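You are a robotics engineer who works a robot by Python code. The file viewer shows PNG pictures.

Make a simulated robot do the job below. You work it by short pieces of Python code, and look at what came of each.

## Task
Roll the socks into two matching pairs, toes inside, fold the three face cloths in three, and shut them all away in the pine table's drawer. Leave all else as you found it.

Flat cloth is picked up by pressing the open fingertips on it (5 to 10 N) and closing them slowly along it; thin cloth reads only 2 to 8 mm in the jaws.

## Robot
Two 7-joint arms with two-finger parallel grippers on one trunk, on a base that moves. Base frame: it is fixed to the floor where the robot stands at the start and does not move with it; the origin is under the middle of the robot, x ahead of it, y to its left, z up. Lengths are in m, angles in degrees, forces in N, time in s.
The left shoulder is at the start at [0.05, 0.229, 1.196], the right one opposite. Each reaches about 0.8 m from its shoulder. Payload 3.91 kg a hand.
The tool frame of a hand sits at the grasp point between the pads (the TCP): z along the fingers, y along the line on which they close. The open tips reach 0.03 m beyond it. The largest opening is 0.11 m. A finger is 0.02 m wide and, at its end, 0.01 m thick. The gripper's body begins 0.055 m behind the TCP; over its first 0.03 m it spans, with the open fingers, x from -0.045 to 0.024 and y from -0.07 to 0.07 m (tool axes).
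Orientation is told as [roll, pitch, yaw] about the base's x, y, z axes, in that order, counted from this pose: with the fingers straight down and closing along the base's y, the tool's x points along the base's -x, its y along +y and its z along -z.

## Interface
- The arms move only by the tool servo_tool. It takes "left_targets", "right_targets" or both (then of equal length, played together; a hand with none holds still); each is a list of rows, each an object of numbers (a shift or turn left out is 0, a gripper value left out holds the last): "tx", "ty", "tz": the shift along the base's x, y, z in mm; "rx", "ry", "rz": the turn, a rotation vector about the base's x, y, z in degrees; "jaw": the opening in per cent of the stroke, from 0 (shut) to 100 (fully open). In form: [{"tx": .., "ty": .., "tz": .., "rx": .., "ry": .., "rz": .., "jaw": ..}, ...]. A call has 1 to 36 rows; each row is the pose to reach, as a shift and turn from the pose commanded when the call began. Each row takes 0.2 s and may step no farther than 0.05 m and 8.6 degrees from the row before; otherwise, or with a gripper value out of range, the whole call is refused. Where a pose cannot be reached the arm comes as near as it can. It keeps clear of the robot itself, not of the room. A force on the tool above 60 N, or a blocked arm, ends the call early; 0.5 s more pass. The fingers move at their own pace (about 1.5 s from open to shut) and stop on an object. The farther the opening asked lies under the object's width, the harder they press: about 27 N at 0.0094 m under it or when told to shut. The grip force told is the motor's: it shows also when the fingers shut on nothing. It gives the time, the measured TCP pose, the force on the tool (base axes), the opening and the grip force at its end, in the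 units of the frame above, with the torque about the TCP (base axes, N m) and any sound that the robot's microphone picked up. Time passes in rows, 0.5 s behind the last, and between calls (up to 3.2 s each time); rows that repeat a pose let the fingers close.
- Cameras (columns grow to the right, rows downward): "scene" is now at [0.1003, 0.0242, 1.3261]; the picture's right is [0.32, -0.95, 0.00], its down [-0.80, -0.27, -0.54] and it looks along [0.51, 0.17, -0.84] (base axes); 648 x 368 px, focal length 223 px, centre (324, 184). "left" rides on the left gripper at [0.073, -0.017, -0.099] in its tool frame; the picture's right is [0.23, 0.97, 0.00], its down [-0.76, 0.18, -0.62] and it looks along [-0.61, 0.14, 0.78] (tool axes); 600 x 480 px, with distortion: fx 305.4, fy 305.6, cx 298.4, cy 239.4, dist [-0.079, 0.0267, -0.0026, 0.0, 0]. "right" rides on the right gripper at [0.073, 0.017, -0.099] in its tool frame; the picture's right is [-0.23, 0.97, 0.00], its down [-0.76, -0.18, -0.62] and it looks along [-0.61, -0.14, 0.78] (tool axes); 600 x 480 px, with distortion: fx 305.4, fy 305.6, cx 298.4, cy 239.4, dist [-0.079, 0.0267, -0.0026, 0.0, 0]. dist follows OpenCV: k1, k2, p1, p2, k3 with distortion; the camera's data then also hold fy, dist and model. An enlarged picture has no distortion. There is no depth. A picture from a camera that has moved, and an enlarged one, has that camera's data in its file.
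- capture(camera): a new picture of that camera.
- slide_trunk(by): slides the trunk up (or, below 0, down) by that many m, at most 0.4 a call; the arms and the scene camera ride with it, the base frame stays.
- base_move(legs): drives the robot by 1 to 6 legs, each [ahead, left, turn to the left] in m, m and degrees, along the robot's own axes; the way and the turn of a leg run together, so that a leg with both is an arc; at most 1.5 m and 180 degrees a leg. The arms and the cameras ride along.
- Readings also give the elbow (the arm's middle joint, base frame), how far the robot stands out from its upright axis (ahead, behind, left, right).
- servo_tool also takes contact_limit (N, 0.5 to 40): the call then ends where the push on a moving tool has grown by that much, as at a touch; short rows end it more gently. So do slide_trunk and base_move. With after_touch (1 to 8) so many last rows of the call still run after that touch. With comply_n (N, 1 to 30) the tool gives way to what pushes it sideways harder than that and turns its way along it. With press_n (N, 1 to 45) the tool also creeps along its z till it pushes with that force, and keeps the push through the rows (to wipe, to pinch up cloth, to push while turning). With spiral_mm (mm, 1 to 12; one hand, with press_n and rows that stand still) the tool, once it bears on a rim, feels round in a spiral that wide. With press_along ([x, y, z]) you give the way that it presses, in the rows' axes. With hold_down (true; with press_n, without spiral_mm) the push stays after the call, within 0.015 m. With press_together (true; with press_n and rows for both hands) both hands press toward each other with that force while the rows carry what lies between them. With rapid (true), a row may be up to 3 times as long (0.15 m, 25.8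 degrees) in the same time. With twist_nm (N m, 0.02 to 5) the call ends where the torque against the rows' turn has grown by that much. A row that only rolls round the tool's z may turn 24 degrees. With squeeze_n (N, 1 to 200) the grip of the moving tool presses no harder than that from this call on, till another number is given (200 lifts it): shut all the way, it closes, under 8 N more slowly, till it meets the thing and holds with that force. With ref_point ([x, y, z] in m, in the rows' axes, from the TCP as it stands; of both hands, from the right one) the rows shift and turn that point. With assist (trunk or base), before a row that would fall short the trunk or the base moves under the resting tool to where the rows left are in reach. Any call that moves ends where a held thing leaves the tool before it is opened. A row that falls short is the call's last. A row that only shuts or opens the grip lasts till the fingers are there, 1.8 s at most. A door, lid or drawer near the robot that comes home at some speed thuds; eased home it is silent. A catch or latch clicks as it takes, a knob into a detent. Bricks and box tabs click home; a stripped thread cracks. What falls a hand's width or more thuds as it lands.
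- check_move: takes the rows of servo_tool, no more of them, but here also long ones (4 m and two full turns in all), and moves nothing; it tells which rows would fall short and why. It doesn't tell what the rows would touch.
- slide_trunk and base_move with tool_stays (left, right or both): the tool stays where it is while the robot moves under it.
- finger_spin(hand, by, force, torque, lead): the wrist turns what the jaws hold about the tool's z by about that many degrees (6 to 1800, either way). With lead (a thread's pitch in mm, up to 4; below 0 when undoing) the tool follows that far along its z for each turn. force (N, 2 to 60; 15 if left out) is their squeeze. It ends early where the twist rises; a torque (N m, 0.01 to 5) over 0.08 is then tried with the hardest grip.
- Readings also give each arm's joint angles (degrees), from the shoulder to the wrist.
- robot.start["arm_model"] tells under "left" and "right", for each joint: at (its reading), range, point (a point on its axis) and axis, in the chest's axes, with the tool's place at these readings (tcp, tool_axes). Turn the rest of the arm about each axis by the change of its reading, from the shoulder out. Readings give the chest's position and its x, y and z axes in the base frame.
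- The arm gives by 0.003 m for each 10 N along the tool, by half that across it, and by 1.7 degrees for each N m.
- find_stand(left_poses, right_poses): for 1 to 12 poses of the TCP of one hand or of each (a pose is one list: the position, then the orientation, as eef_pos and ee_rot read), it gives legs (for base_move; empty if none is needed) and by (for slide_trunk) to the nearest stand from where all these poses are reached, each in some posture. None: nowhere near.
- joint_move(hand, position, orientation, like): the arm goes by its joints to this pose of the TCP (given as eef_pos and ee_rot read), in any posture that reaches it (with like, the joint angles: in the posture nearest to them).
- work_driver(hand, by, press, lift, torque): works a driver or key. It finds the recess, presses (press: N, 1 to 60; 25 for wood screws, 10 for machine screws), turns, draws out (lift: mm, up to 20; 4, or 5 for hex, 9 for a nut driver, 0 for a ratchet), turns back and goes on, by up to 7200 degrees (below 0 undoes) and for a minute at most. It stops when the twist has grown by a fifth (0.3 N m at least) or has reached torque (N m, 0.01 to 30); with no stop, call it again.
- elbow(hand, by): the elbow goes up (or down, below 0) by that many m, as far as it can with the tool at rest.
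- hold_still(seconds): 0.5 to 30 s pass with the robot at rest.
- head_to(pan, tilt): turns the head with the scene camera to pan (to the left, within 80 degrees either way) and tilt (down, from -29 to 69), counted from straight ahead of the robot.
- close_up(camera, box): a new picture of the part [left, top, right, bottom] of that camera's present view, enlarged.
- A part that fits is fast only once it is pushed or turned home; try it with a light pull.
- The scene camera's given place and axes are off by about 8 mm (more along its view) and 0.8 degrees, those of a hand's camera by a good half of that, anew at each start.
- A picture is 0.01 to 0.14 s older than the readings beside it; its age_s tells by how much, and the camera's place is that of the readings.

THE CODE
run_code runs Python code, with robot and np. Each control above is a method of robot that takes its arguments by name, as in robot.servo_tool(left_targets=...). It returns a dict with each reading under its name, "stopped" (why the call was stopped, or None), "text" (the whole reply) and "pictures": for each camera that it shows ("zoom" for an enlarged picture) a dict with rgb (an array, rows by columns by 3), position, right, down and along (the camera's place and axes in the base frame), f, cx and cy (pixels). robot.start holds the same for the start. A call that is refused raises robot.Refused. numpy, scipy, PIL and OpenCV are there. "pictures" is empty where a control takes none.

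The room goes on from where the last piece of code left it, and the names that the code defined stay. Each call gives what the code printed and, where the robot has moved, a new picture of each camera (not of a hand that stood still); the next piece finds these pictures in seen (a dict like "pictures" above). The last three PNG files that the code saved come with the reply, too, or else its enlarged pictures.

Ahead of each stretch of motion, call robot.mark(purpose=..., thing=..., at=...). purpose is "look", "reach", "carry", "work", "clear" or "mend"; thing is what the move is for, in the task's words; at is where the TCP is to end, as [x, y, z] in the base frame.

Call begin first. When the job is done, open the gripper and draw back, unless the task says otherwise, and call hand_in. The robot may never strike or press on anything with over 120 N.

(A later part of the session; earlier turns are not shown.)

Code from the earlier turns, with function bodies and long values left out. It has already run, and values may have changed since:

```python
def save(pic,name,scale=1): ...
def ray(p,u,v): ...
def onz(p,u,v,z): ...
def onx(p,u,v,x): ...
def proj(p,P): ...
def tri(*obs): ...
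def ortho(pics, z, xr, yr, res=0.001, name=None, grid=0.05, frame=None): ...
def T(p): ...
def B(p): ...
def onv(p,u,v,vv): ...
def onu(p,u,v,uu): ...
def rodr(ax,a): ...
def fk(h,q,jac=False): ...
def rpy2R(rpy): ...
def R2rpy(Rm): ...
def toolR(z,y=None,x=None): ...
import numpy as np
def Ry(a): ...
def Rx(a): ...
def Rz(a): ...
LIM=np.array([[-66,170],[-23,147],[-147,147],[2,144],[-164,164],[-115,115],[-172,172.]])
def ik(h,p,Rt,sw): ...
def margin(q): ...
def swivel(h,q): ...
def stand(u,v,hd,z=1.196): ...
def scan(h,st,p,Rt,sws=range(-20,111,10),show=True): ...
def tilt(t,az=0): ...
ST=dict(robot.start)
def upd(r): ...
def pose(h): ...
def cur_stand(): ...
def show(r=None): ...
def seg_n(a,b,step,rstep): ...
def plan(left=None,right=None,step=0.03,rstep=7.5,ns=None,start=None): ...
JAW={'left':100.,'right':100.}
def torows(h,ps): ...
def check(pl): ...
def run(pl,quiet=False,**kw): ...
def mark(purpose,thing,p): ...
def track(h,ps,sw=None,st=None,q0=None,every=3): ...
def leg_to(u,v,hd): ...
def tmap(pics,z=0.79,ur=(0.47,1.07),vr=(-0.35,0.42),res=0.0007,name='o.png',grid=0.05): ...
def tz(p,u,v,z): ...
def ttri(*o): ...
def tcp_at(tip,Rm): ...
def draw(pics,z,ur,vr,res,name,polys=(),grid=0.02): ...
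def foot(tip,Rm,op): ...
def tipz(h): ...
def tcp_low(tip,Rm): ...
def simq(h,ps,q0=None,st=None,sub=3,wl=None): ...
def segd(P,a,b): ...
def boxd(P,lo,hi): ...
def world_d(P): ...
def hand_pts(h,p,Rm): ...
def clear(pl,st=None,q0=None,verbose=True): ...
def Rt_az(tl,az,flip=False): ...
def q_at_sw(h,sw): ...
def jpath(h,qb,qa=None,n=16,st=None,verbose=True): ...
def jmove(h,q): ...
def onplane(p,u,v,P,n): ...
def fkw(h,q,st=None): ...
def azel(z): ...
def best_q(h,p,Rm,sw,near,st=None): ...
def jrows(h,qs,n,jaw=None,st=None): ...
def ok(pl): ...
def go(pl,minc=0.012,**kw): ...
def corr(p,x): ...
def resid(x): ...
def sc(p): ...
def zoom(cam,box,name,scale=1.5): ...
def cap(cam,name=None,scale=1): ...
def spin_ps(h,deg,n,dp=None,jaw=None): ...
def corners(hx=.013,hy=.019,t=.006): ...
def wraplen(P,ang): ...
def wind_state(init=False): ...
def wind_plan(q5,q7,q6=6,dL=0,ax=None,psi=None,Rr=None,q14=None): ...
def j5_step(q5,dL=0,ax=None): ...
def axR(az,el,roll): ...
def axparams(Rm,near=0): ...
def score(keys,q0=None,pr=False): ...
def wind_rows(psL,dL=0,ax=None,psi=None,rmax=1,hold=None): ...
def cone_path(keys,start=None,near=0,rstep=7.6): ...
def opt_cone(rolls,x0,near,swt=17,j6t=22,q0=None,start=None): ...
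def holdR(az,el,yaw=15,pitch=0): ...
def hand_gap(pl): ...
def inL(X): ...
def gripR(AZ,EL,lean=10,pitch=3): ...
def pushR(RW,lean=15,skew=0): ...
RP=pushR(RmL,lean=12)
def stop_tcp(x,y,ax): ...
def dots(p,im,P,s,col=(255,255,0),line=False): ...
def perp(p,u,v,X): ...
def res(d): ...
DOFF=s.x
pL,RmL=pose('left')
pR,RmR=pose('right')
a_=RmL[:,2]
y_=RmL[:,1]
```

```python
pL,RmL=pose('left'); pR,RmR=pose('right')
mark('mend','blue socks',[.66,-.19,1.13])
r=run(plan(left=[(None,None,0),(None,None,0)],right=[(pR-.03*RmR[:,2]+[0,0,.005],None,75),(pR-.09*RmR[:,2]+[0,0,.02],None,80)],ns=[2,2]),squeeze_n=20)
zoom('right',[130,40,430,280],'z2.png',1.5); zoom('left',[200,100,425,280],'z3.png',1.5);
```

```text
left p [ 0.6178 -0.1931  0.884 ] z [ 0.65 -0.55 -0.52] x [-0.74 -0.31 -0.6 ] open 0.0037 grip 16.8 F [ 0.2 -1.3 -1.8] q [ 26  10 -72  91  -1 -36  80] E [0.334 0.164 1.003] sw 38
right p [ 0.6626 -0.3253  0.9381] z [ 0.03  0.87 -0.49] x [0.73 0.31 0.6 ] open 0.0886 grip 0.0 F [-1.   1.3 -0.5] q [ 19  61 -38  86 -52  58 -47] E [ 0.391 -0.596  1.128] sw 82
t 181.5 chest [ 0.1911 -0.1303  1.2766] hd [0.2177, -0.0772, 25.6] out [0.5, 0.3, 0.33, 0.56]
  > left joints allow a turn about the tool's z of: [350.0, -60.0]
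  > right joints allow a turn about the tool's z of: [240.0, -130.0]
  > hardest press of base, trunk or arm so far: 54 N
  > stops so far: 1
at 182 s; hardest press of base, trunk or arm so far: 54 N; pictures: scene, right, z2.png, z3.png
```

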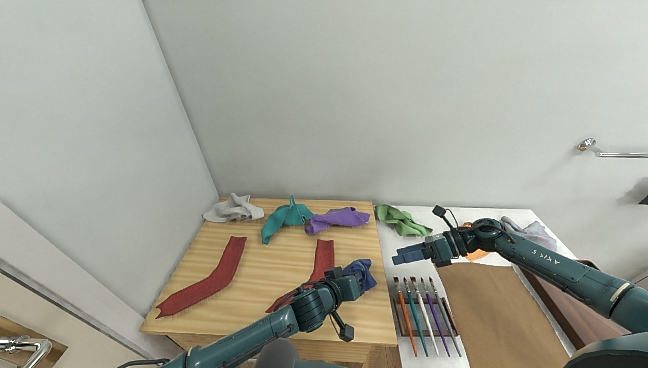

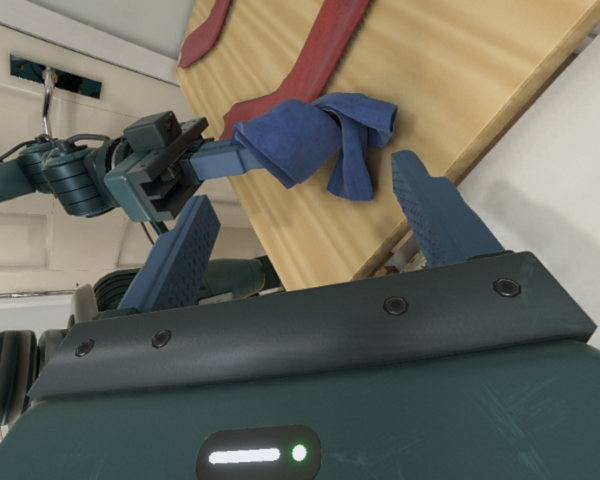

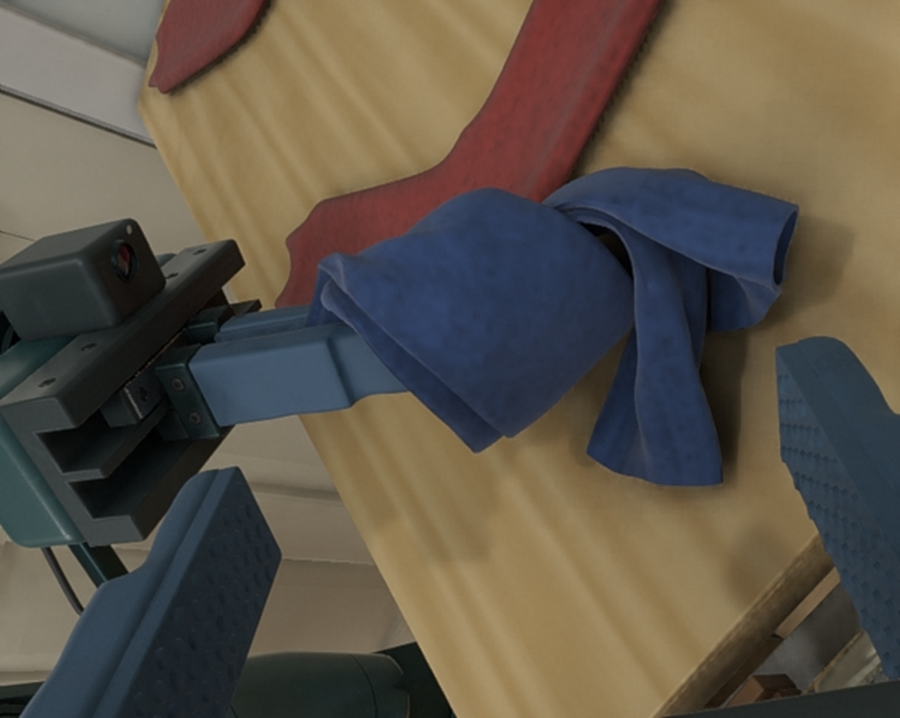

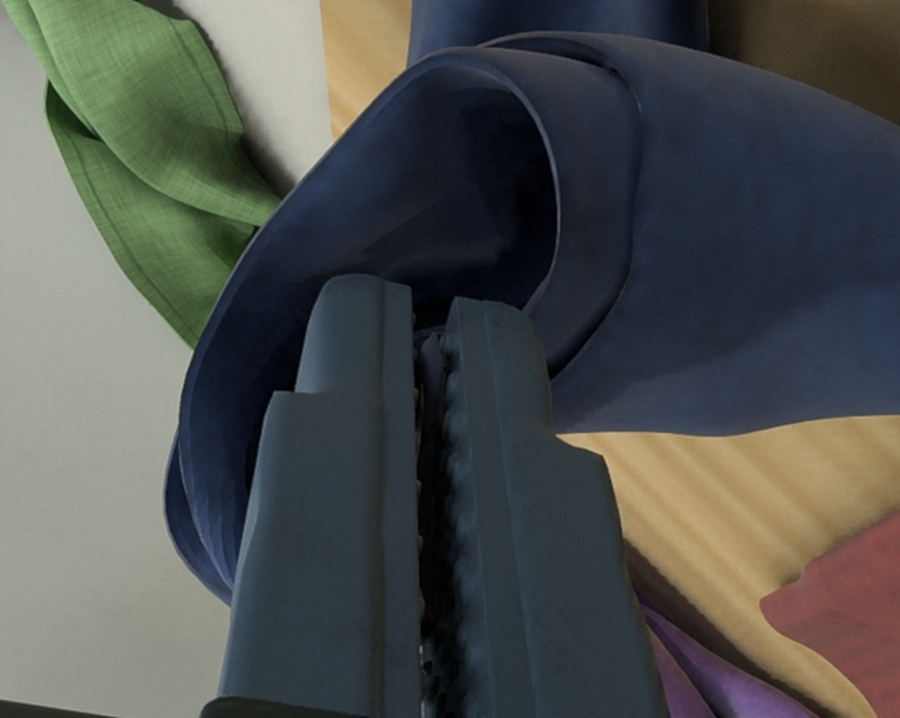

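```python
show()
def left_keys(keys,near,rstep=7.0,step=.025):
    "keys: (pos,az,el,roll)"
    p,Rm=pose('left'); prev=np.r_[p,axparams(Rm,near)]; out=[]
    for k in keys:
        k=np.r_[k[0],k[1:]]; d=k-prev; n=max(2,int(np.ceil(np.linalg.norm([abs(d[5])+.6*abs(d[3]),d[4],d[3]])/rstep)),int(np.ceil(np.linalg.norm(d[:3])/step)))
        for f in np.linspace(0,1,n+1)[1:]:
            x=prev+d*f; out.append((x[:3],axR(*x[3:]),JAW['left']))
        prev=k
    return out
ps=left_keys([([.66,-.21,1.0],-42,-30,340),([.70,-.17,1.12],-38,-22,250),([.71,-.12,1.19],-30,-12,185)],405)
pl={'left':ps}; w,res=clear(pl); check(pl)
for o in res['left'][::4]+[res['left'][-1]]: print(np.round(o[0]).astype(int),np.round(o[1],2))
```

```text
left p [ 0.6178 -0.1931  0.884 ] z [ 0.65 -0.55 -0.52] x [-0.74 -0.31 -0.6 ] open 0.0037 grip 16.8 F [ 0.2 -1.3 -1.8] q [ 26  10 -72  91  -1 -36  80] E [0.334 0.164 1.003] sw 38
right p [ 0.6626 -0.3253  0.9381] z [ 0.03  0.87 -0.49] x [0.73 0.31 0.6 ] open 0.0886 grip 0.0 F [-1.   1.3 -0.5] q [ 19  61 -38  86 -52  58 -47] E [ 0.391 -0.596  1.128] sw 82
t 181.5 chest [ 0.1911 -0.1303  1.2766] hd [0.2177, -0.0772, 25.6] out [0.5, 0.3, 0.33, 0.56]
  left clear (0.07, 'body', 'table', 0) margin 10 err 0.001 end q [ 125    5 -137  112   -6  -48  -29] E [0.46 0.16 1.44]
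35 rows; left hand would fall short: row 29, 30, 31, 32, 33, 34, 35 (row 29: the arm would meet the robot's body; short by 0.001 m and 39.0 degrees; another posture of the arm reaches the last pose; with assist the robot looks for a place from which the rows are in reach)
[ 30  11 -75  92   0 -38  77] [0.35 0.17 1.01]
[ 44  12 -84  95   4 -41  62] [0.4  0.18 1.06]
[ 59  11 -93  97  10 -43  46] [0.45 0.19 1.12]
[  71   12 -100   99   11  -42   33] [0.48 0.2  1.17]
[  83   12 -107  102   10  -41   20] [0.49 0.2  1.23]
[  94   11 -114  103    8  -39    8] [0.5  0.2  1.29]
[ 104   10 -121  105    4  -38   -3] [0.49 0.19 1.34]
[ 113    9 -127  108   -1  -42  -13] [0.48 0.19 1.38]
[ 121    7 -134  111   -5  -46  -24] [0.46 0.17 1.43]
[ 125    5 -137  112   -6  -48  -29] [0.46 0.16 1.44]
at 182 s; hardest press of base, trunk or arm so far: 54 N; pictures: scene
```

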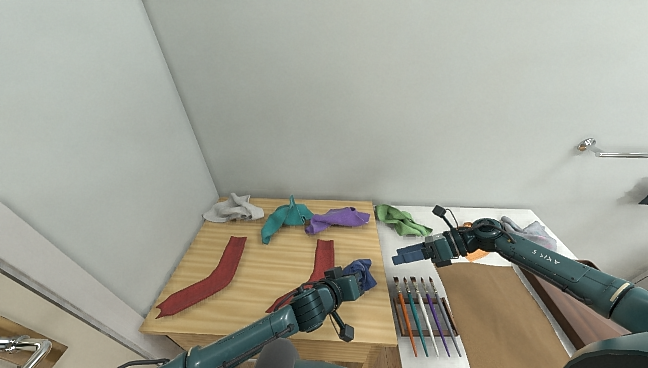

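```python
ps=left_keys([([.665,-.205,1.0],-42,-28,385),([.70,-.16,1.16],-38,-15,365)],405)
pl={'left':ps}; w,res=clear(pl)
for o in res['left'][::4]+[res['left'][-1]]: print(np.round(o[0]).astype(int),np.round(o[1],2))
r=go(pl,minc=.03)
za=zoom('scene',[270,130,440,290],'z1.png',2)
```

```text
left clear (0.075, 'upper', 'wall', 12) margin 34 err 0.001 end q [ 63  18 -74 108  15 -45  57] E [0.45 0.23 1.15]
[ 30  11 -73  92   1 -38  78] [0.35 0.17 1.01]
[ 43  11 -77  96  10 -42  69] [0.4  0.18 1.06]
[ 53  14 -76 103  13 -45  63] [0.43 0.2  1.1 ]
[ 63  18 -74 108  15 -45  57] [0.45 0.23 1.15]
[ 63  18 -74 108  15 -45  57] [0.45 0.23 1.15]
  left clear (0.075, 'upper', 'wall', 12) margin 34 err 0.001 end q [ 63  18 -74 108  15 -45  57] E [0.45 0.23 1.15]
13 rows; every row is in reach
left p [ 0.6996 -0.1592  1.1601] z [ 0.76 -0.6  -0.25] x [-0.25  0.09 -0.96] open 0.0037 grip 16.2 F [-0.3 -1.4 -2.4] q [ 63  19 -74 108  15 -44  58] E [0.452 0.23  1.147] sw 66
right p [ 0.6628 -0.3254  0.9377] z [ 0.03  0.87 -0.49] x [0.73 0.31 0.6 ] open 0.0886 grip 0.0 F [-0.9  1.  -0.7] q [ 19  61 -39  86 -52  58 -47] E [ 0.391 -0.595  1.128] sw 82
t 184.6 chest [ 0.1911 -0.1305  1.2773] hd [0.2177, -0.0772, 25.6] out [0.53, 0.3, 0.37, 0.56]
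  > left joints allow a turn about the tool's z of: [340.0, -130.0]
  > hardest press of base, trunk or arm so far: 54 N
  > stops so far: 1
at 185 s; hardest press of base, trunk or arm so far: 54 N; pictures: scene, left, z1.png
```

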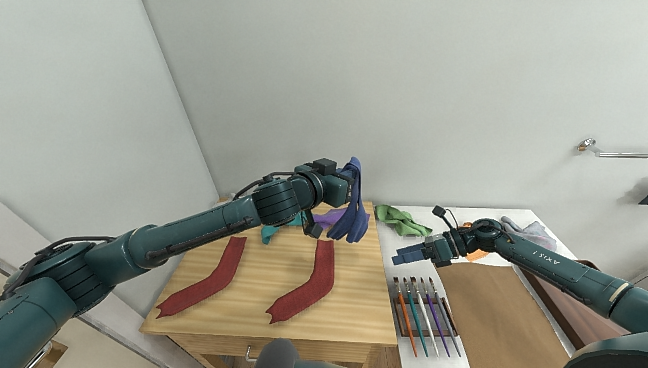

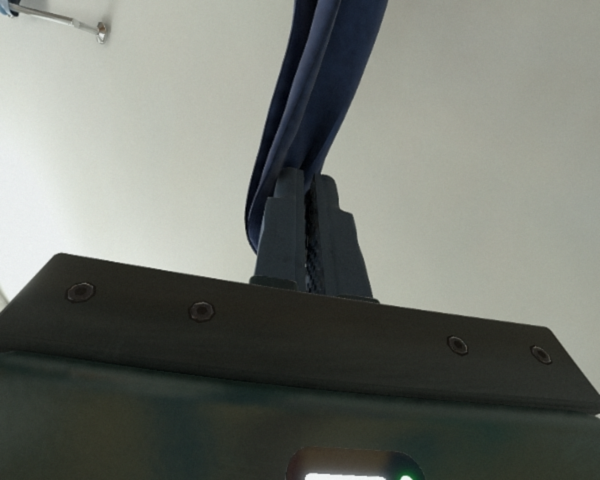

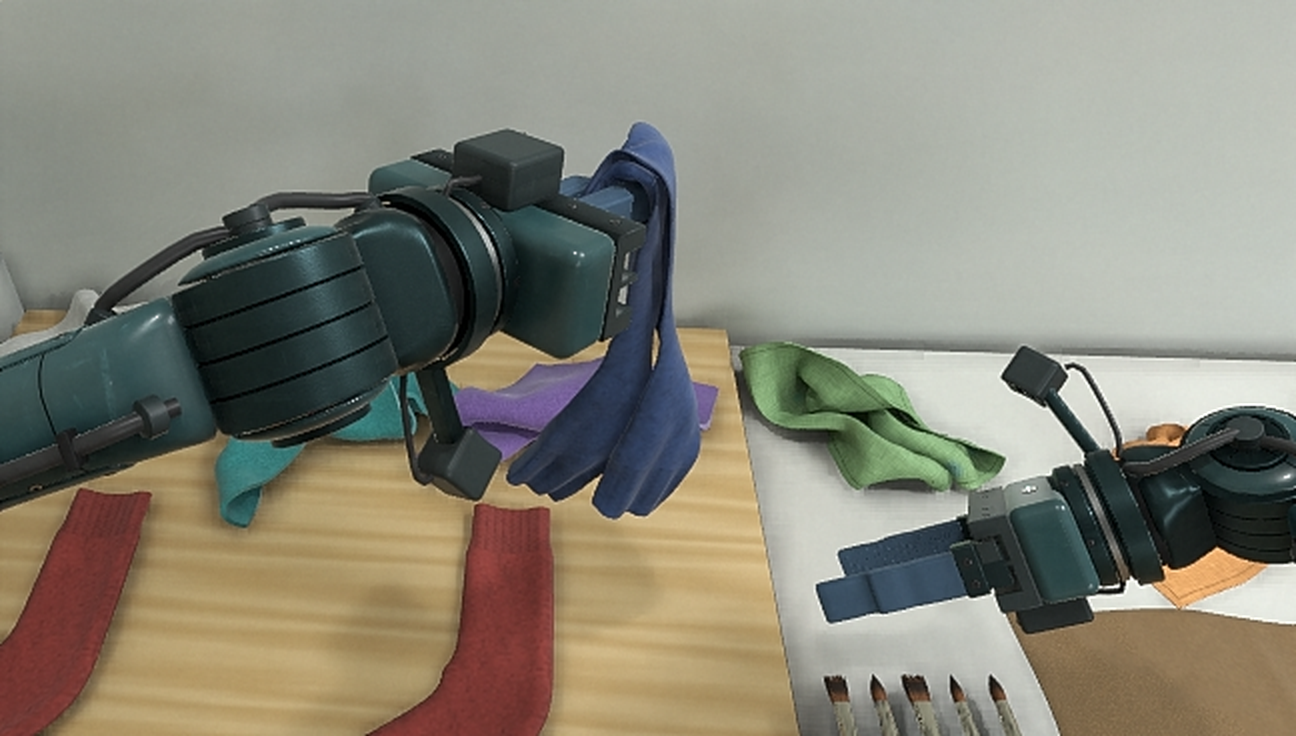

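```python
for z in (.90,.93,.96): print(z,tz(za,530/2,487/2,z),tz(za,620/2,512/2,z))
Rh=Rt_az(82,55,True); cuff=np.array([.69,-.13,.945])
pl=plan(right=[(cuff-.13*Rh[:,2]+[0,0,.01],Rh,100)],step=.02)
pL,RmL=pose('left'); hand_gap({'left':[(pL,RmL,0)]*len(pl['right']),'right':pl['right']})
mark('reach','blue socks',cuff)
r=go(pl)
za=zoom('scene',[290,170,410,260],'z1.png',2)
```

```text
0.9 [ 0.7337 -0.1227  0.9   ] [ 0.7162 -0.1814  0.9   ]
0.93 [ 0.71   -0.1227  0.93  ] [ 0.6934 -0.1781  0.93  ]
0.96 [ 0.6862 -0.1226  0.96  ] [ 0.6706 -0.1749  0.96  ]
hand gap 0.135 6
  right clear (0.099, 'body', 'white', 0) margin 29 err 0.001 end q [-17  45 -16 115 -57  16 -90] E [ 0.27 -0.57  1.06]
7 rows; every row is in reach
left p [ 0.6994 -0.1588  1.16  ] z [ 0.76 -0.6  -0.25] x [-0.25  0.09 -0.96] open 0.0037 grip 16.5 F [-0.1 -1.3 -2.1] q [ 63  19 -74 108  15 -44  58] E [0.452 0.23  1.146] sw 66
right p [ 0.6154 -0.2358  0.9733] z [ 0.57  0.81 -0.14] x [0.08 0.12 0.99] open 0.1096 grip 0.0 F [-1.3  1.3 -0.8] q [-17  45 -16 115 -57  16 -91] E [ 0.271 -0.566  1.058] sw 62
t 186.7 chest [ 0.1909 -0.1302  1.2773] hd [0.2177, -0.0772, 25.6] out [0.53, 0.3, 0.37, 0.52]
  > right joints allow a turn about the tool's z of: [360.0, -90.0]
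  > hardest press of base, trunk or arm so far: 54 N
  > stops so far: 1
at 187 s; hardest press of base, trunk or arm so far: 54 N; pictures: scene, right, z1.png
```

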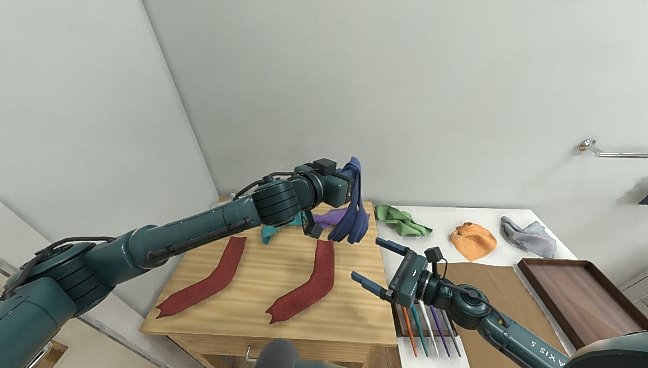

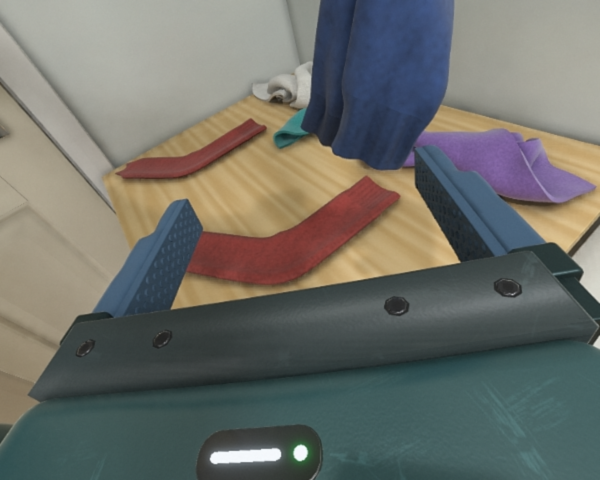

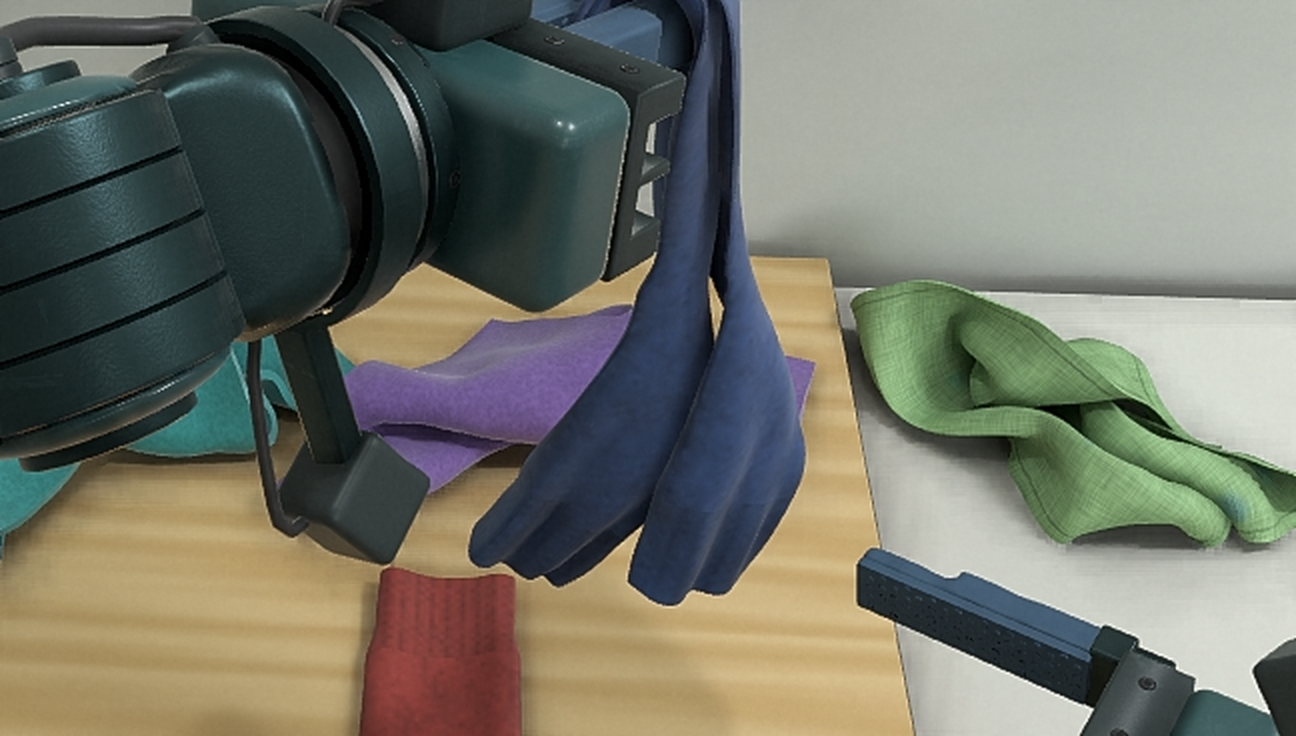

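```python
import inspect
print(pose('left'),pose('right'))
```

```text
(array([ 0.6994, -0.1588,  1.16  ]), array([[-0.2509,  0.5994,  0.7601],
       [ 0.0869,  0.796 , -0.599 ],
       [-0.9641, -0.0843, -0.2518]])) (array([ 0.6154, -0.2358,  0.9733]), array([[ 0.0774,  0.8183,  0.5696],
       [ 0.1157, -0.5748,  0.8101],
       [ 0.9903,  0.0032, -0.1391]]))
at 187 s; hardest press of base, trunk or arm so far: 54 N; pictures: none, as the robot has not moved
```

```python
s0=cap('scene','s0.png',2); r0=cap('right','r0.png',1.5); l0=cap('left','l0.png',1.5)
```

```text
at 188 s; hardest press of base, trunk or arm so far: 54 N; pictures: s0.png, r0.png, l0.png
```

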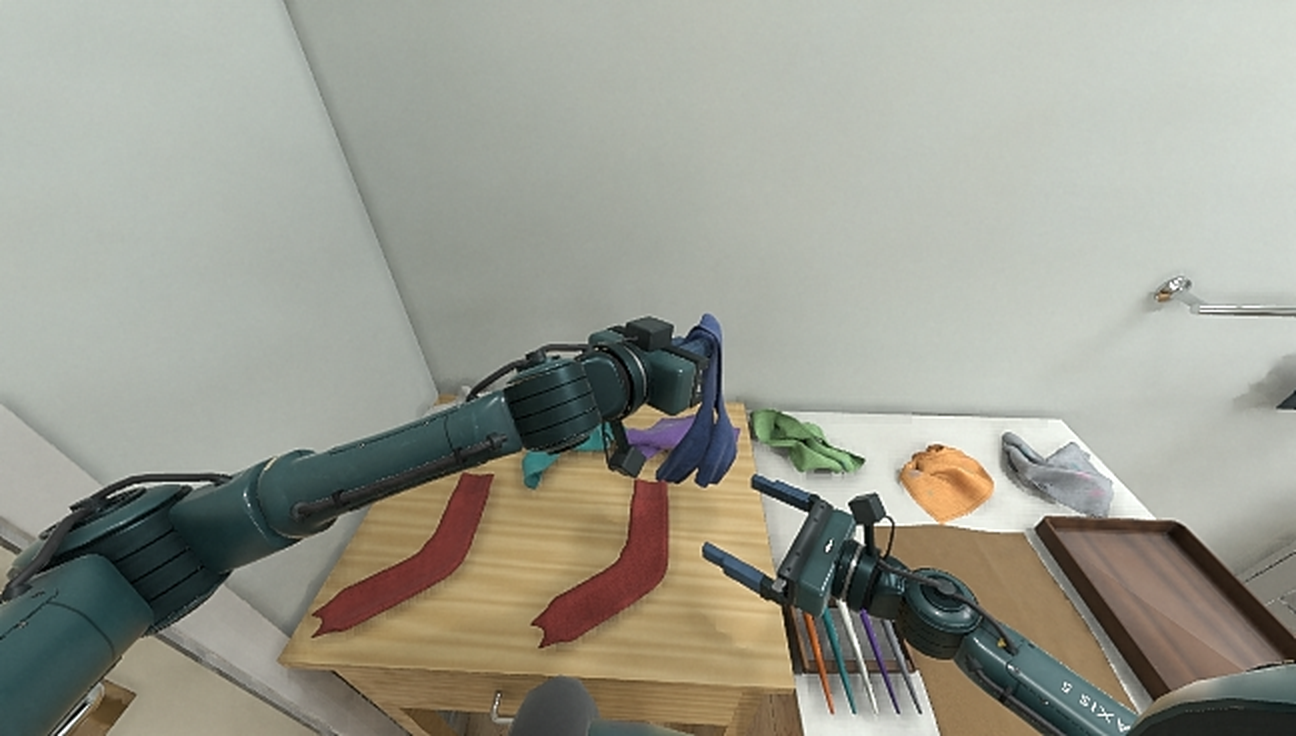

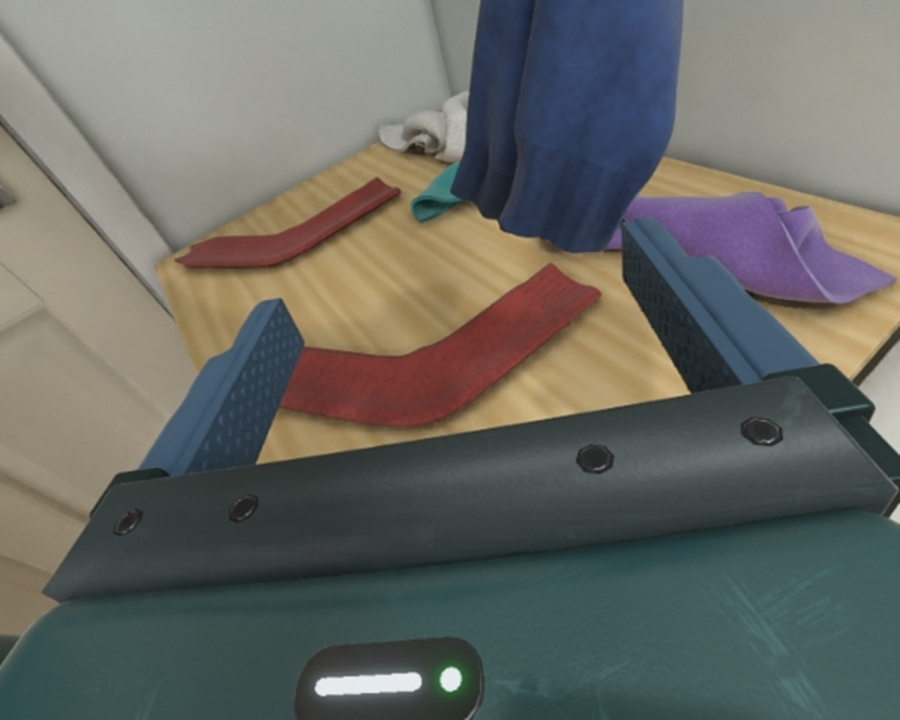

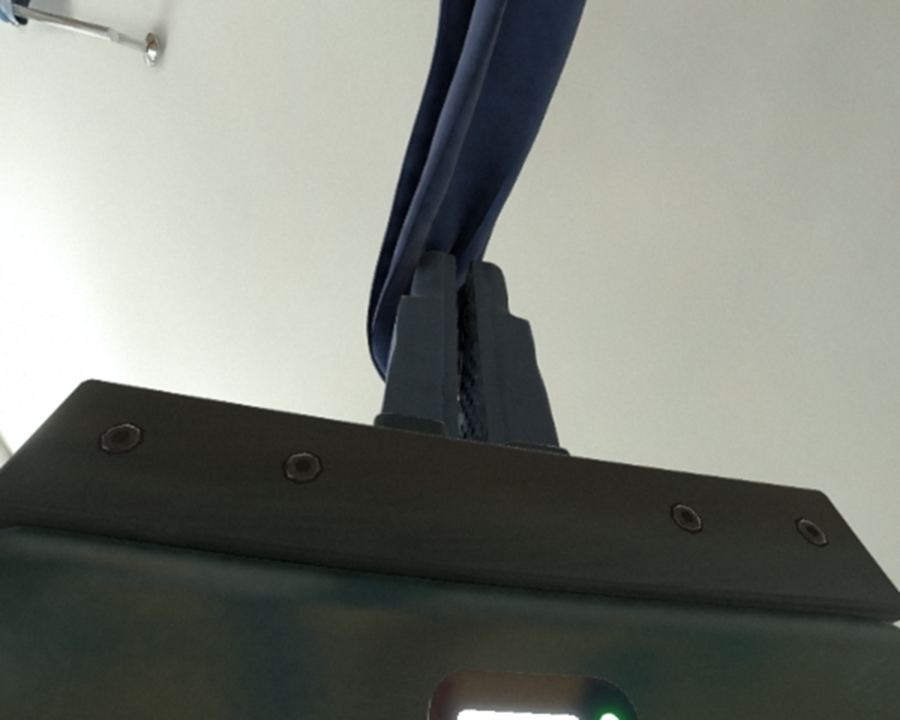

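```python
za=zoom('scene',[315,195,385,255],'za.png',1.5); zr=zoom('right',[270,40,470,200],'zr.png',1.5)
print(za['rgb'].shape,zr['rgb'].shape)
```

```text
(368, 648, 3) (479, 600, 3)
at 188 s; hardest press of base, trunk or arm so far: 54 N; pictures: za.png, zr.png
```

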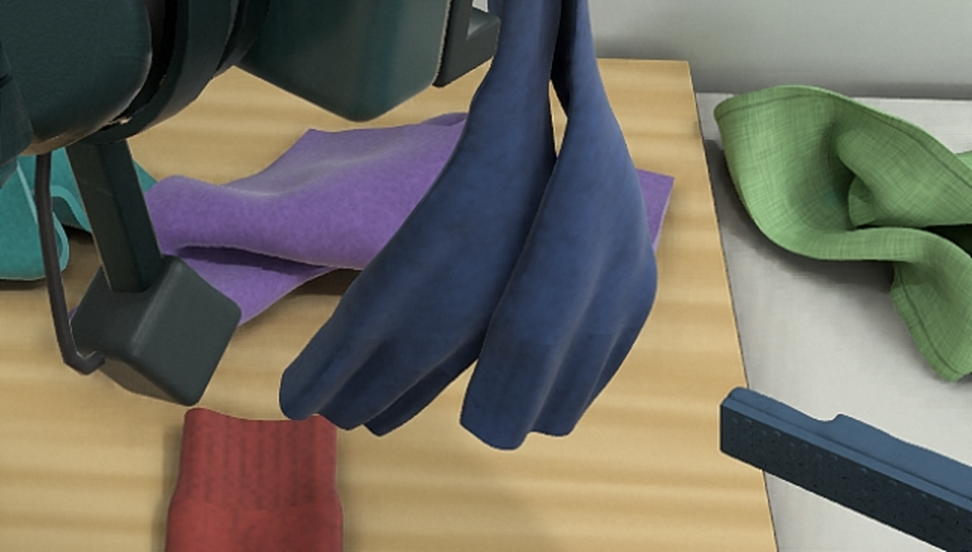

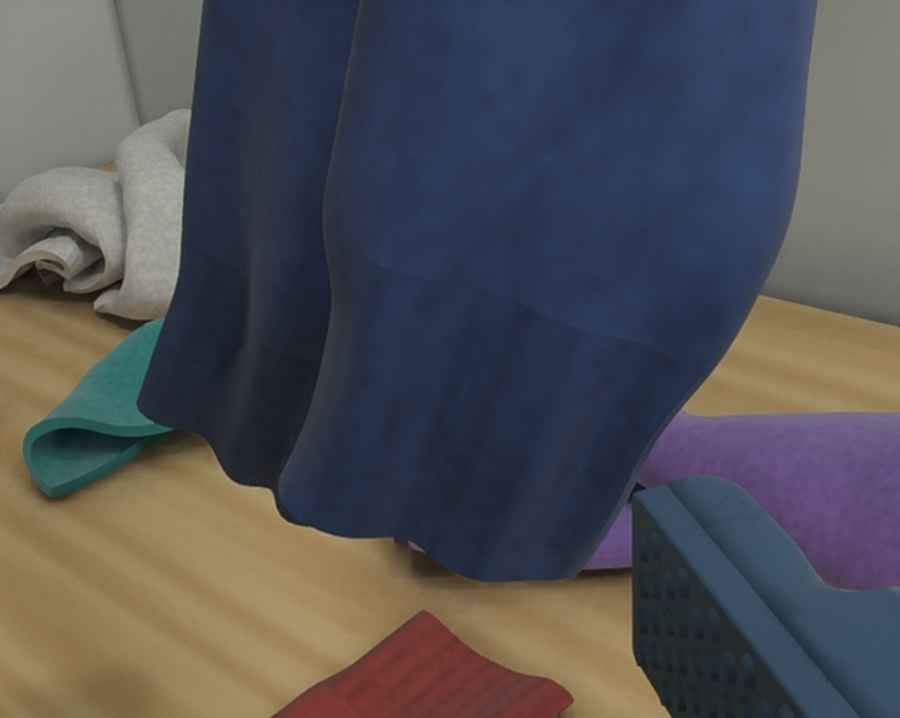

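```python
pR,RmR=pose('right')
for nm,a,b in [('inL',(283,408),(140,410)),('outL',(463,425),(285,512)),('outR',(568,435),(580,575)),('outmid',(510,448),(350,538)),('outmid2',(510,448),(480,580)),('inmid',(345,428),(240,485))]:
    X,e=ttri((za,a[0]/1.5,a[1]/1.5),(zr,b[0]/1.5,b[1]/1.5)); print(nm,X,e,np.round(RmR.T@(X-pR),3))
# check on right finger tip: corner
tipR=[pR+RmR@np.array([x,y,0.03]) for x,y in[(0.01,0.055),(-0.01,.055),(0.01,-0.055)]]
print(proj(za,B(np.array(tipR)))*1.5 if False else [np.round(proj(za,B(t))*1.5) for t in tipR],[np.round(proj(zr,B(t))*1.5) for t in tipR])
```

```text
inL [ 0.6938 -0.1195  0.9429] 0.005 [-0.011 -0.003  0.143]
outL [ 0.6847 -0.1729  0.9469] 0.0032 [-0.014  0.02   0.094]
outR [ 0.7016 -0.2088  0.933 ] 0.0103 [-0.03   0.055  0.077]
outmid [ 0.6818 -0.1873  0.9459] 0.0065 [-0.016  0.026  0.081]
outmid2 [ 0.7007 -0.191   0.9258] 0.0097 [-0.035  0.044  0.091]
inmid [ 0.6983 -0.1388  0.9302] 0.0061 [-0.025  0.012  0.132]
[array([[717., 370.]]), array([[715., 418.]]), array([[513., 650.]])] [array([[622., 502.]]), array([[623., 670.]]), array([[-364.,  715.]])]
at 188 s; hardest press of base, trunk or arm so far: 54 N; pictures: none, as the robot has not moved
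```

```python
for nm,a,b in [('inL',(283,408),(140,410)),('outL',(463,425),(285,512)),('outR',(568,435),(580,575)),('outmid',(510,448),(350,538)),('outmid2',(510,448),(480,580)),('inmid',(345,428),(240,485)),('bandL',(490,338),(350,250)),('bandR',(630,335),(700,370))]:
    X,e=ttri((za,(a[0]-6)/1.5,(a[1]-32)/1.5),(zr,(b[0]-11)/1.5,(b[1]+12)/1.5)); print(nm,X,e,np.round(RmR.T@(X-pR),3))
```

```text
inL [ 0.6977 -0.1167  0.9436] 0.001 [-0.009 -0.001  0.147]
outL [ 0.6888 -0.1706  0.9474] 0.0025 [-0.012  0.022  0.098]
outR [ 0.7082 -0.2063  0.9311] 0.0048 [-0.031  0.059  0.083]
outmid [ 0.6864 -0.185   0.9459] 0.0009 [-0.016  0.029  0.085]
outmid2 [ 0.7065 -0.1884  0.9245] 0.0039 [-0.036  0.047  0.097]
inmid [ 0.7026 -0.1361  0.9304] 0.0001 [-0.024  0.014  0.136]
bandL [ 0.6986 -0.1772  0.9818] 0.0015 [0.022 0.034 0.094]
bandR [ 0.7142 -0.2215  0.9677] 0.0021 [0.004 0.073 0.069]
at 188 s; hardest press of base, trunk or arm so far: 54 N; pictures: none, as the robot has not moved
```

```python
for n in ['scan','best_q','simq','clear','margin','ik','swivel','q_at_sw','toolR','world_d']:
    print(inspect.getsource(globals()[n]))
print([ (j['range']) for j in robot.start['arm_model']['right']['joints']] if 'joints' in robot.start['arm_model']['right'] else robot.start['arm_model']['right'])
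print(cur_stand())
```

```text
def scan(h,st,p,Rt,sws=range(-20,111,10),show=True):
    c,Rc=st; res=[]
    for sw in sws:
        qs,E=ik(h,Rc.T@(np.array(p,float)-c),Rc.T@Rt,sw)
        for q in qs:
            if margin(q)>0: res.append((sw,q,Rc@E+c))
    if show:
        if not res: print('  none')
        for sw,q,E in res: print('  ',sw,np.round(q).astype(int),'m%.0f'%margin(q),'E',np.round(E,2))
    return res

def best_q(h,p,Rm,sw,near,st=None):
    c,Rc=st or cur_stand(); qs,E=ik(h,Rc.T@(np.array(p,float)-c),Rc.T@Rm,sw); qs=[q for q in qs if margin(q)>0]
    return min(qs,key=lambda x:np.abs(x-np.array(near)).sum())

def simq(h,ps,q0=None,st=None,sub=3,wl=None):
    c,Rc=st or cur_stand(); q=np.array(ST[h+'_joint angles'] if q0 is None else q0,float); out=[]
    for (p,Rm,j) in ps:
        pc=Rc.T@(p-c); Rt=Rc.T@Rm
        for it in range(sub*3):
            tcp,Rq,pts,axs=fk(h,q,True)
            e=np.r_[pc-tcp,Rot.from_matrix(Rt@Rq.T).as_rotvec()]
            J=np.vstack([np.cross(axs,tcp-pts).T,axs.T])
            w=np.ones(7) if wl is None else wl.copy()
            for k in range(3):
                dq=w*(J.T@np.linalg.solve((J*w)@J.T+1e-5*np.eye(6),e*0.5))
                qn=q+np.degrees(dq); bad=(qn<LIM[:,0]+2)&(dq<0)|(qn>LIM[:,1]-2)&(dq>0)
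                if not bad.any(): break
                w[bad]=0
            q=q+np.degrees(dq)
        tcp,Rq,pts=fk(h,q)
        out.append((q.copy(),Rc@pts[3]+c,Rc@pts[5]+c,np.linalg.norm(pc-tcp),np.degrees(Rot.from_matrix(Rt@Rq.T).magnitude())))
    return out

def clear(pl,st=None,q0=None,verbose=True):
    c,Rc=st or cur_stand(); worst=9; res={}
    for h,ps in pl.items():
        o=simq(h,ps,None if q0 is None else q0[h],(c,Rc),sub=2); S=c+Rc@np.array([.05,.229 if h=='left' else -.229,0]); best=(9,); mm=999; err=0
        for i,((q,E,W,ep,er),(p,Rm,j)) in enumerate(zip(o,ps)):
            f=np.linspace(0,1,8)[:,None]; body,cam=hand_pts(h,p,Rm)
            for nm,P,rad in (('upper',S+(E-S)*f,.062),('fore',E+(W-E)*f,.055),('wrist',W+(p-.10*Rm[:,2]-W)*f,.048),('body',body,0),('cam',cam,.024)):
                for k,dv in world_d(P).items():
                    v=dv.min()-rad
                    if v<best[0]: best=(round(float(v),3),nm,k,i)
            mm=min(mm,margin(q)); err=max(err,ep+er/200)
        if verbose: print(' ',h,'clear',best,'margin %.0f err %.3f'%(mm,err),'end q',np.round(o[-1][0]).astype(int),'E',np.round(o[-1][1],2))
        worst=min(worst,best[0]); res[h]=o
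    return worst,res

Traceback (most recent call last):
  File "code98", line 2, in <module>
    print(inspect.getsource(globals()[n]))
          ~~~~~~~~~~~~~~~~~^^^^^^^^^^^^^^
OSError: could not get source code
at 188 s; hardest press of base, trunk or arm so far: 54 N; pictures: none, as the robot has not moved
```

```python
print(LIM.T); st=cur_stand(); print(st)
sw=range(10,91,20)
for nm,p,Rm in [('grip up',(0.705,-0.16,0.965),Rt_az(90,110,True)),('hold dn',(0.734,-0.126,1.198),Rt_az(90,115,False)),('hold up',(0.734,-0.126,1.198),Rt_az(90,115,True)),('end dn',(0.69,-0.10,1.0),Rt_az(90,130,False))]:
    print(nm,np.round(Rm[:,0],2)); scan('right',st,p,Rm,sw)
```

```text
[[ -66.  -23. -147.    2. -164. -115. -172.]
 [ 170.  147.  147.  144.  164.  115.  172.]]
(array([ 0.1909, -0.1302,  1.2773]), array([[ 0.9847, -0.1741, -0.0002],
       [ 0.1741,  0.9847,  0.0002],
       [ 0.0002, -0.0002,  1.    ]]))
grip up [-0.  0.  1.]
   10 [  35    9   -2   44   96 -105   79] m10 E [ 0.48 -0.36  1.04]
   10 [  35    9   -2   44  -84  105 -101] m10 E [ 0.48 -0.36  1.04]
   30 [ 37  16 -21  44 114 -98  77] m17 E [ 0.49 -0.39  1.05]
   30 [  37   16  -21   44  -66   98 -103] m17 E [ 0.49 -0.39  1.05]
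   50 [ 41  22 -41  44 132 -91  73] m24 E [ 0.5  -0.42  1.07]
   50 [  41   22  -41   44  -48   91 -107] m24 E [ 0.5  -0.42  1.07]
   70 [ 47  27 -62  44 151 -87  67] m13 E [ 0.51 -0.43  1.09]
   70 [  47   27  -62   44  -29   87 -113] m28 E [ 0.51 -0.43  1.09]
   90 [  55   29  -84   44  -10   84 -120] m31 E [ 0.53 -0.44  1.12]
hold dn [ 0. -0. -1.]
   10 [  51    9   -6   62  106 -103  -66] m12 E [ 0.53 -0.35  1.1 ]
   10 [ 51   9  -6  62 -74 103 114] m12 E [ 0.53 -0.35  1.1 ]
   30 [ 54  19 -23  62 123 -93 -71] m22 E [ 0.54 -0.39  1.12]
   30 [ 54  19 -23  62 -57  93 109] m22 E [ 0.54 -0.39  1.12]
   50 [ 60  27 -43  62 140 -85 -78] m24 E [ 0.55 -0.43  1.15]
   50 [ 60  27 -43  62 -40  85 102] m30 E [ 0.55 -0.43  1.15]
   70 [ 69  33 -65  62 158 -80 -87] m6 E [ 0.56 -0.45  1.19]
   70 [ 69  33 -65  62 -22  80  93] m35 E [ 0.56 -0.45  1.19]
   90 [ 81  35 -89  62  -3  78  83] m37 E [ 0.57 -0.46  1.24]
hold up [-0.  0.  1.]
   10 [  51    9   -6   62  106 -103  114] m12 E [ 0.53 -0.35  1.1 ]
   10 [ 51   9  -6  62 -74 103 -66] m12 E [ 0.53 -0.35  1.1 ]
   30 [ 54  19 -23  62 123 -93 109] m22 E [ 0.54 -0.39  1.12]
   30 [ 54  19 -23  62 -57  93 -71] m22 E [ 0.54 -0.39  1.12]
   50 [ 60  27 -43  62 140 -85 102] m24 E [ 0.55 -0.43  1.15]
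   50 [ 60  27 -43  62 -40  85 -78] m30 E [ 0.55 -0.43  1.15]
   70 [ 69  33 -65  62 158 -80  93] m6 E [ 0.56 -0.45  1.19]
   70 [ 69  33 -65  62 -22  80 -87] m35 E [ 0.56 -0.45  1.19]
   90 [ 81  35 -89  62  -3  78 -97] m37 E [ 0.57 -0.46  1.24]
end dn [ 0. -0. -1.]
   30 [  55    4  -30   18  110 -113 -111] m2 E [ 0.54 -0.31  1.11]
   30 [ 55   4 -30  18 -70 113  69] m2 E [ 0.54 -0.31  1.11]
   50 [  57    6  -50   18  129 -110 -112] m5 E [ 0.55 -0.32  1.12]
   50 [ 57   6 -50  18 -51 110  68] m5 E [ 0.55 -0.32  1.12]
   70 [  60    8  -70   18  148 -108 -115] m7 E [ 0.55 -0.32  1.13]
   70 [ 60   8 -70  18 -32 108  65] m7 E [ 0.55 -0.32  1.13]
   90 [ 63   8 -90  18 -13 107  62] m8 E [ 0.56 -0.32  1.14]
at 188 s; hardest press of base, trunk or arm so far: 54 N; pictures: none, as the robot has not moved
```

```python
k1=[((0.735,-0.205,1.125),-50,-22,190)]
psL=left_keys(k1,365)
psR=plan(right=[((0.63,-0.40,1.00),Rt_az(50,25,True),0.11)],ns=[len(psL)])['right']
print(len(psL),len(psR))
pl={'left':psL,'right':psR}; w,res=clear(pl); hand_gap(pl)
q1=res['left'][-1][0]; print(swivel('left',q1))
st0={'left':psL[-1][:2]}
pl2=plan(left=[((0.70,-0.205,1.05),axR(-54,-25,185)),((0.60,-0.18,0.93),axR(-58,-32,175)),((0.53,-0.15,0.86),axR(-58,-38,170))],start=st0,step=.02)
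clear(pl2,q0={'left':q1});
```

```text
27 27
  left clear (0.067, 'upper', 'wall', 4) margin 17 err 0.001 end q [ 109    0 -130   89  -23  -19  -25] E [0.49 0.14 1.37]
  right clear (0.138, 'body', 'table', 0) margin 13 err 0.000 end q [-13 100 -30 131 -11 -25 -82] E [ 0.36 -0.64  1.32]
hand gap 0.134 6
132.6462416341701
  left clear (0.058, 'body', 'table', 18) margin 2 err 0.000 end q [  81    3 -145  103  -28  -38  -66] E [0.5  0.16 1.21]
at 188 s; hardest press of base, trunk or arm so far: 54 N; pictures: none, as the robot has not moved
```

```python
print(pose('left')[0],pose('right')[0],np.round(ST['left_joint angles']))
for keys in ([((0.70,-0.19,1.17),-62,2,335),((0.715,-0.215,1.15),-62,2,190)],
             [((0.70,-0.20,1.19),-62,12,345),((0.715,-0.215,1.16),-62,12,190)],
             [((0.70,-0.20,1.17),-72,2,345),((0.715,-0.215,1.15),-72,2,190)],
             [((0.70,-0.20,1.17),-52,8,345),((0.715,-0.215,1.15),-52,8,190)]):
    psL=left_keys(keys,365); w,res=clear({'left':psL}); print('   sw',[round(swivel('left',o[0])) for o in res['left'][::4]],[round(o[0][5]) for o in res['left'][::4]])
```

```text
[ 0.6994 -0.1588  1.16  ] [ 0.6154 -0.2358  0.9733] [ 63.  19. -74. 108.  15. -44.  58.]
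  left clear (0.06, 'upper', 'wall', 3) margin 36 err 0.001 end q [ 60  13 -75  87 -71   4 -39] E [0.46 0.2  1.13]
   sw [67, 73, 73, 72, 72, 70, 68, 64] [-39, -17, 0, 0, 0, 1, 2, 4]
  left clear (0.081, 'upper', 'wall', 1) margin 25 err 0.001 end q [ 40   2 -50  84 -71  20 -62] E [0.41 0.14 1.05]
   sw [66, 65, 59, 56, 53, 49, 43, 36] [-39, -14, 5, 6, 7, 10, 13, 17]
  left clear (0.058, 'upper', 'wall', 3) margin 33 err 0.001 end q [ 57  10 -67  79 -49  23 -64] E [0.45 0.18 1.11]
   sw [68, 78, 83, 79, 75, 70, 65, 60] [-37, -8, 14, 15, 15, 17, 18, 21]
  left clear (0.082, 'upper', 'lever', 4) margin 35 err 0.001 end q [  76   12 -102   90  -62  -29  -30] E [0.49 0.2  1.2 ]
   sw [66, 59, 57, 61, 66, 73, 82, 91] [-39, -17, -11, -12, -14, -18, -23, -29]
at 188 s; hardest press of base, trunk or arm so far: 54 N; pictures: none, as the robot has not moved
```

```python
keys=[((0.70,-0.19,1.175),-62,6,338),((0.725,-0.215,1.15),-62,4,190)]
psL=left_keys(keys,365)
psR=plan(right=[((0.61,-0.33,0.99),Rt_az(70,45,True),0.11),((0.64,-0.39,0.97),Rt_az(48,25,True),0.11)],ns=[10,len(psL)-10])['right']
print(len(psL),len(psR))
pl={'left':psL,'right':psR}; w,res=clear(pl); hand_gap(pl)
q1=res['left'][-1][0]; print(swivel('left',q1), swivel('right',res['right'][-1][0]))
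st0={'left':psL[-1][:2]}
pl2=plan(left=[((0.70,-0.205,1.05),axR(-60,-12,185)),((0.60,-0.18,0.93),axR(-60,-26,175)),((0.53,-0.15,0.86),axR(-60,-36,170))],start=st0,step=.02)
clear(pl2,q0={'left':q1});
```

```text
30 30
  left clear (0.065, 'upper', 'wall', 1) margin 32 err 0.001 end q [ 53   9 -65  83 -71  11 -47] E [0.44 0.18 1.1 ]
  right clear (0.138, 'body', 'table', 0) margin 17 err 0.000 end q [ -15   87  -24  126   10  -27 -111] E [ 0.34 -0.65  1.25]
hand gap 0.139 0
52.85228971190148 107.77694174018471
  left clear (0.055, 'body', 'table', 19) margin 2 err 0.000 end q [  80    4 -145  102  -34  -37  -64] E [0.5  0.17 1.21]
at 188 s; hardest press of base, trunk or arm so far: 54 N; pictures: none, as the robot has not moved
```

```python
psR=plan(right=[((0.62,-0.34,0.98),Rt_az(80,45,True),0.11),((0.65,-0.39,0.97),Rt_az(75,30,True),0.11)],ns=[10,len(psL)-10])['right']
pl={'left':psL,'right':psR}; w,res=clear(pl); hand_gap(pl); print(swivel('right',res['right'][-1][0]))
for els,azs in (((-4,-10,-16),(-62,-64,-66)),((-4,-12,-20),(-66,-72,-78)),((0,-8,-12),(-60,-58,-56))):
    pl2=plan(left=[((0.70,-0.205,1.05),axR(azs[0],els[0],185)),((0.60,-0.18,0.93),axR(azs[1],els[1],175)),((0.53,-0.15,0.87),axR(azs[2],els[2],170))],start=st0,step=.02)
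    w,r2=clear(pl2,q0={'left':q1}); print(swivel('left',r2['left'][-1][0]))
```

```text
left clear (0.065, 'upper', 'wall', 1) margin 32 err 0.001 end q [ 53   9 -65  83 -71  11 -47] E [0.44 0.18 1.1 ]
  right clear (0.136, 'body', 'table', 0) margin 28 err 0.000 end q [-35  52   4 115 -49   2 -87] E [ 0.23 -0.6   1.11]
hand gap 0.142 0
79.14710562691448
  left clear (0.023, 'upper', 'lever', 18) margin 33 err 0.000 end q [ 17  26 -68  94 -79  14 -88] E [0.27 0.24 1.01]
45.437245613561714
  left clear (0.02, 'upper', 'lever', 18) margin 32 err 0.000 end q [ 24  26 -69  91 -77  27 -89] E [0.3  0.24 1.02]
51.26139024086103
  left clear (0.037, 'body', 'table', 18) margin 32 err 0.000 end q [  6  22 -59  95 -80   9 -96] E [0.22 0.21 0.99]
30.39441737334559
at 188 s; hardest press of base, trunk or arm so far: 54 N; pictures: none, as the robot has not moved
```

```python
mark('mend','blue socks',(0.725,-0.215,1.15))
r=go(pl)
```

```text
left clear (0.065, 'upper', 'wall', 1) margin 32 err 0.001 end q [ 53   9 -65  83 -71  11 -47] E [0.44 0.18 1.1 ]
  right clear (0.136, 'body', 'table', 0) margin 28 err 0.000 end q [-35  52   4 115 -49   2 -87] E [ 0.23 -0.6   1.11]
30 rows; every row is in reach
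left p [ 0.7251 -0.2151  1.1494] z [ 0.47 -0.88  0.08] x [0.12 0.15 0.98] open 0.0036 grip 16.6 F [-0.6 -1.2 -2.5] q [ 52   9 -65  83 -70  11 -49] E [0.44  0.177 1.094] sw 52
right p [ 0.6503 -0.3905  0.9697] z [ 0.83  0.49 -0.26] x [0.23 0.13 0.97] open 0.0 grip 17.8 F [-1.3  1.6 -0.5] q [-35  52   4 115 -50   2 -85] E [ 0.232 -0.604  1.11 ] sw 79
t 194.3 chest [ 0.1911 -0.1304  1.2773] hd [0.2177, -0.0772, 25.6] out [0.55, 0.3, 0.33, 0.54]
  > left joints allow a turn about the tool's z of: [130.0, -340.0]
  > right joints allow a turn about the tool's z of: [360.0, -110.0]
  > hardest press of base, trunk or arm so far: 54 N
  > stops so far: 1
at 194 s; hardest press of base, trunk or arm so far: 54 N; pictures: scene, right, left
```

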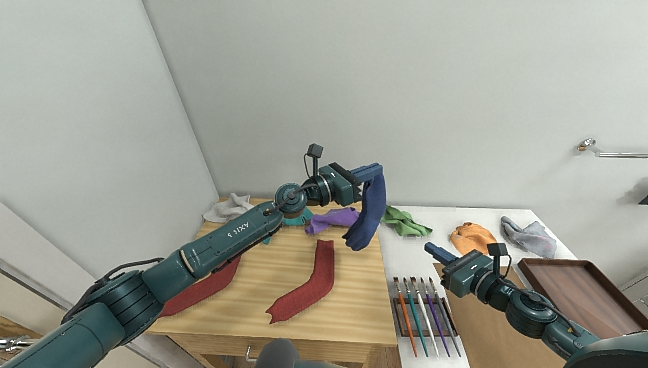

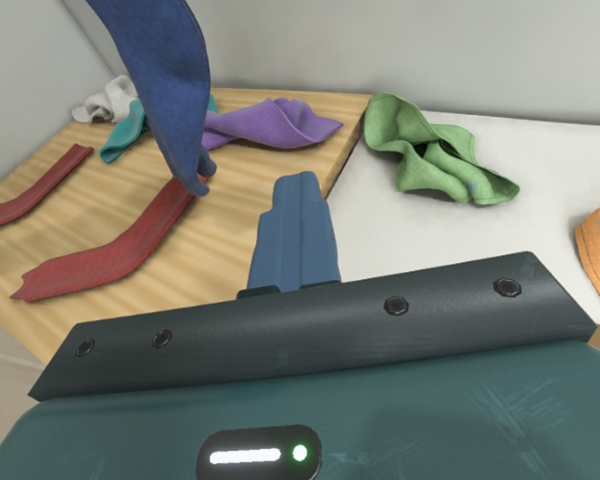

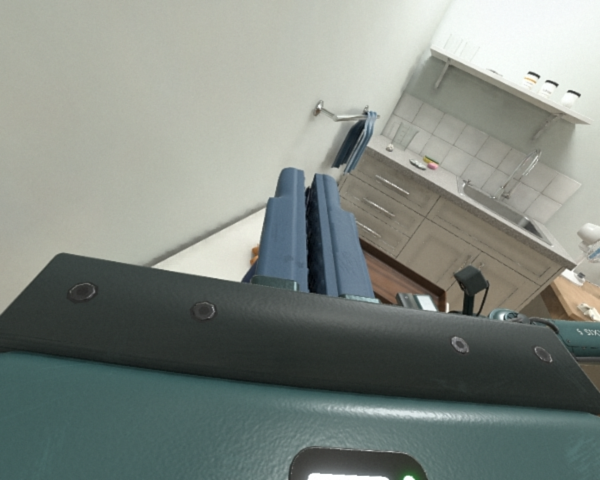

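```python
print(JAW)
za=zoom('scene',[310,155,420,265],'za.png',2); zr=zoom('right',[90,20,300,220],'zr.png',1.5)
```

```text
{'left': 0.0, 'right': 0.11}
at 195 s; hardest press of base, trunk or arm so far: 54 N; pictures: za.png, zr.png
```

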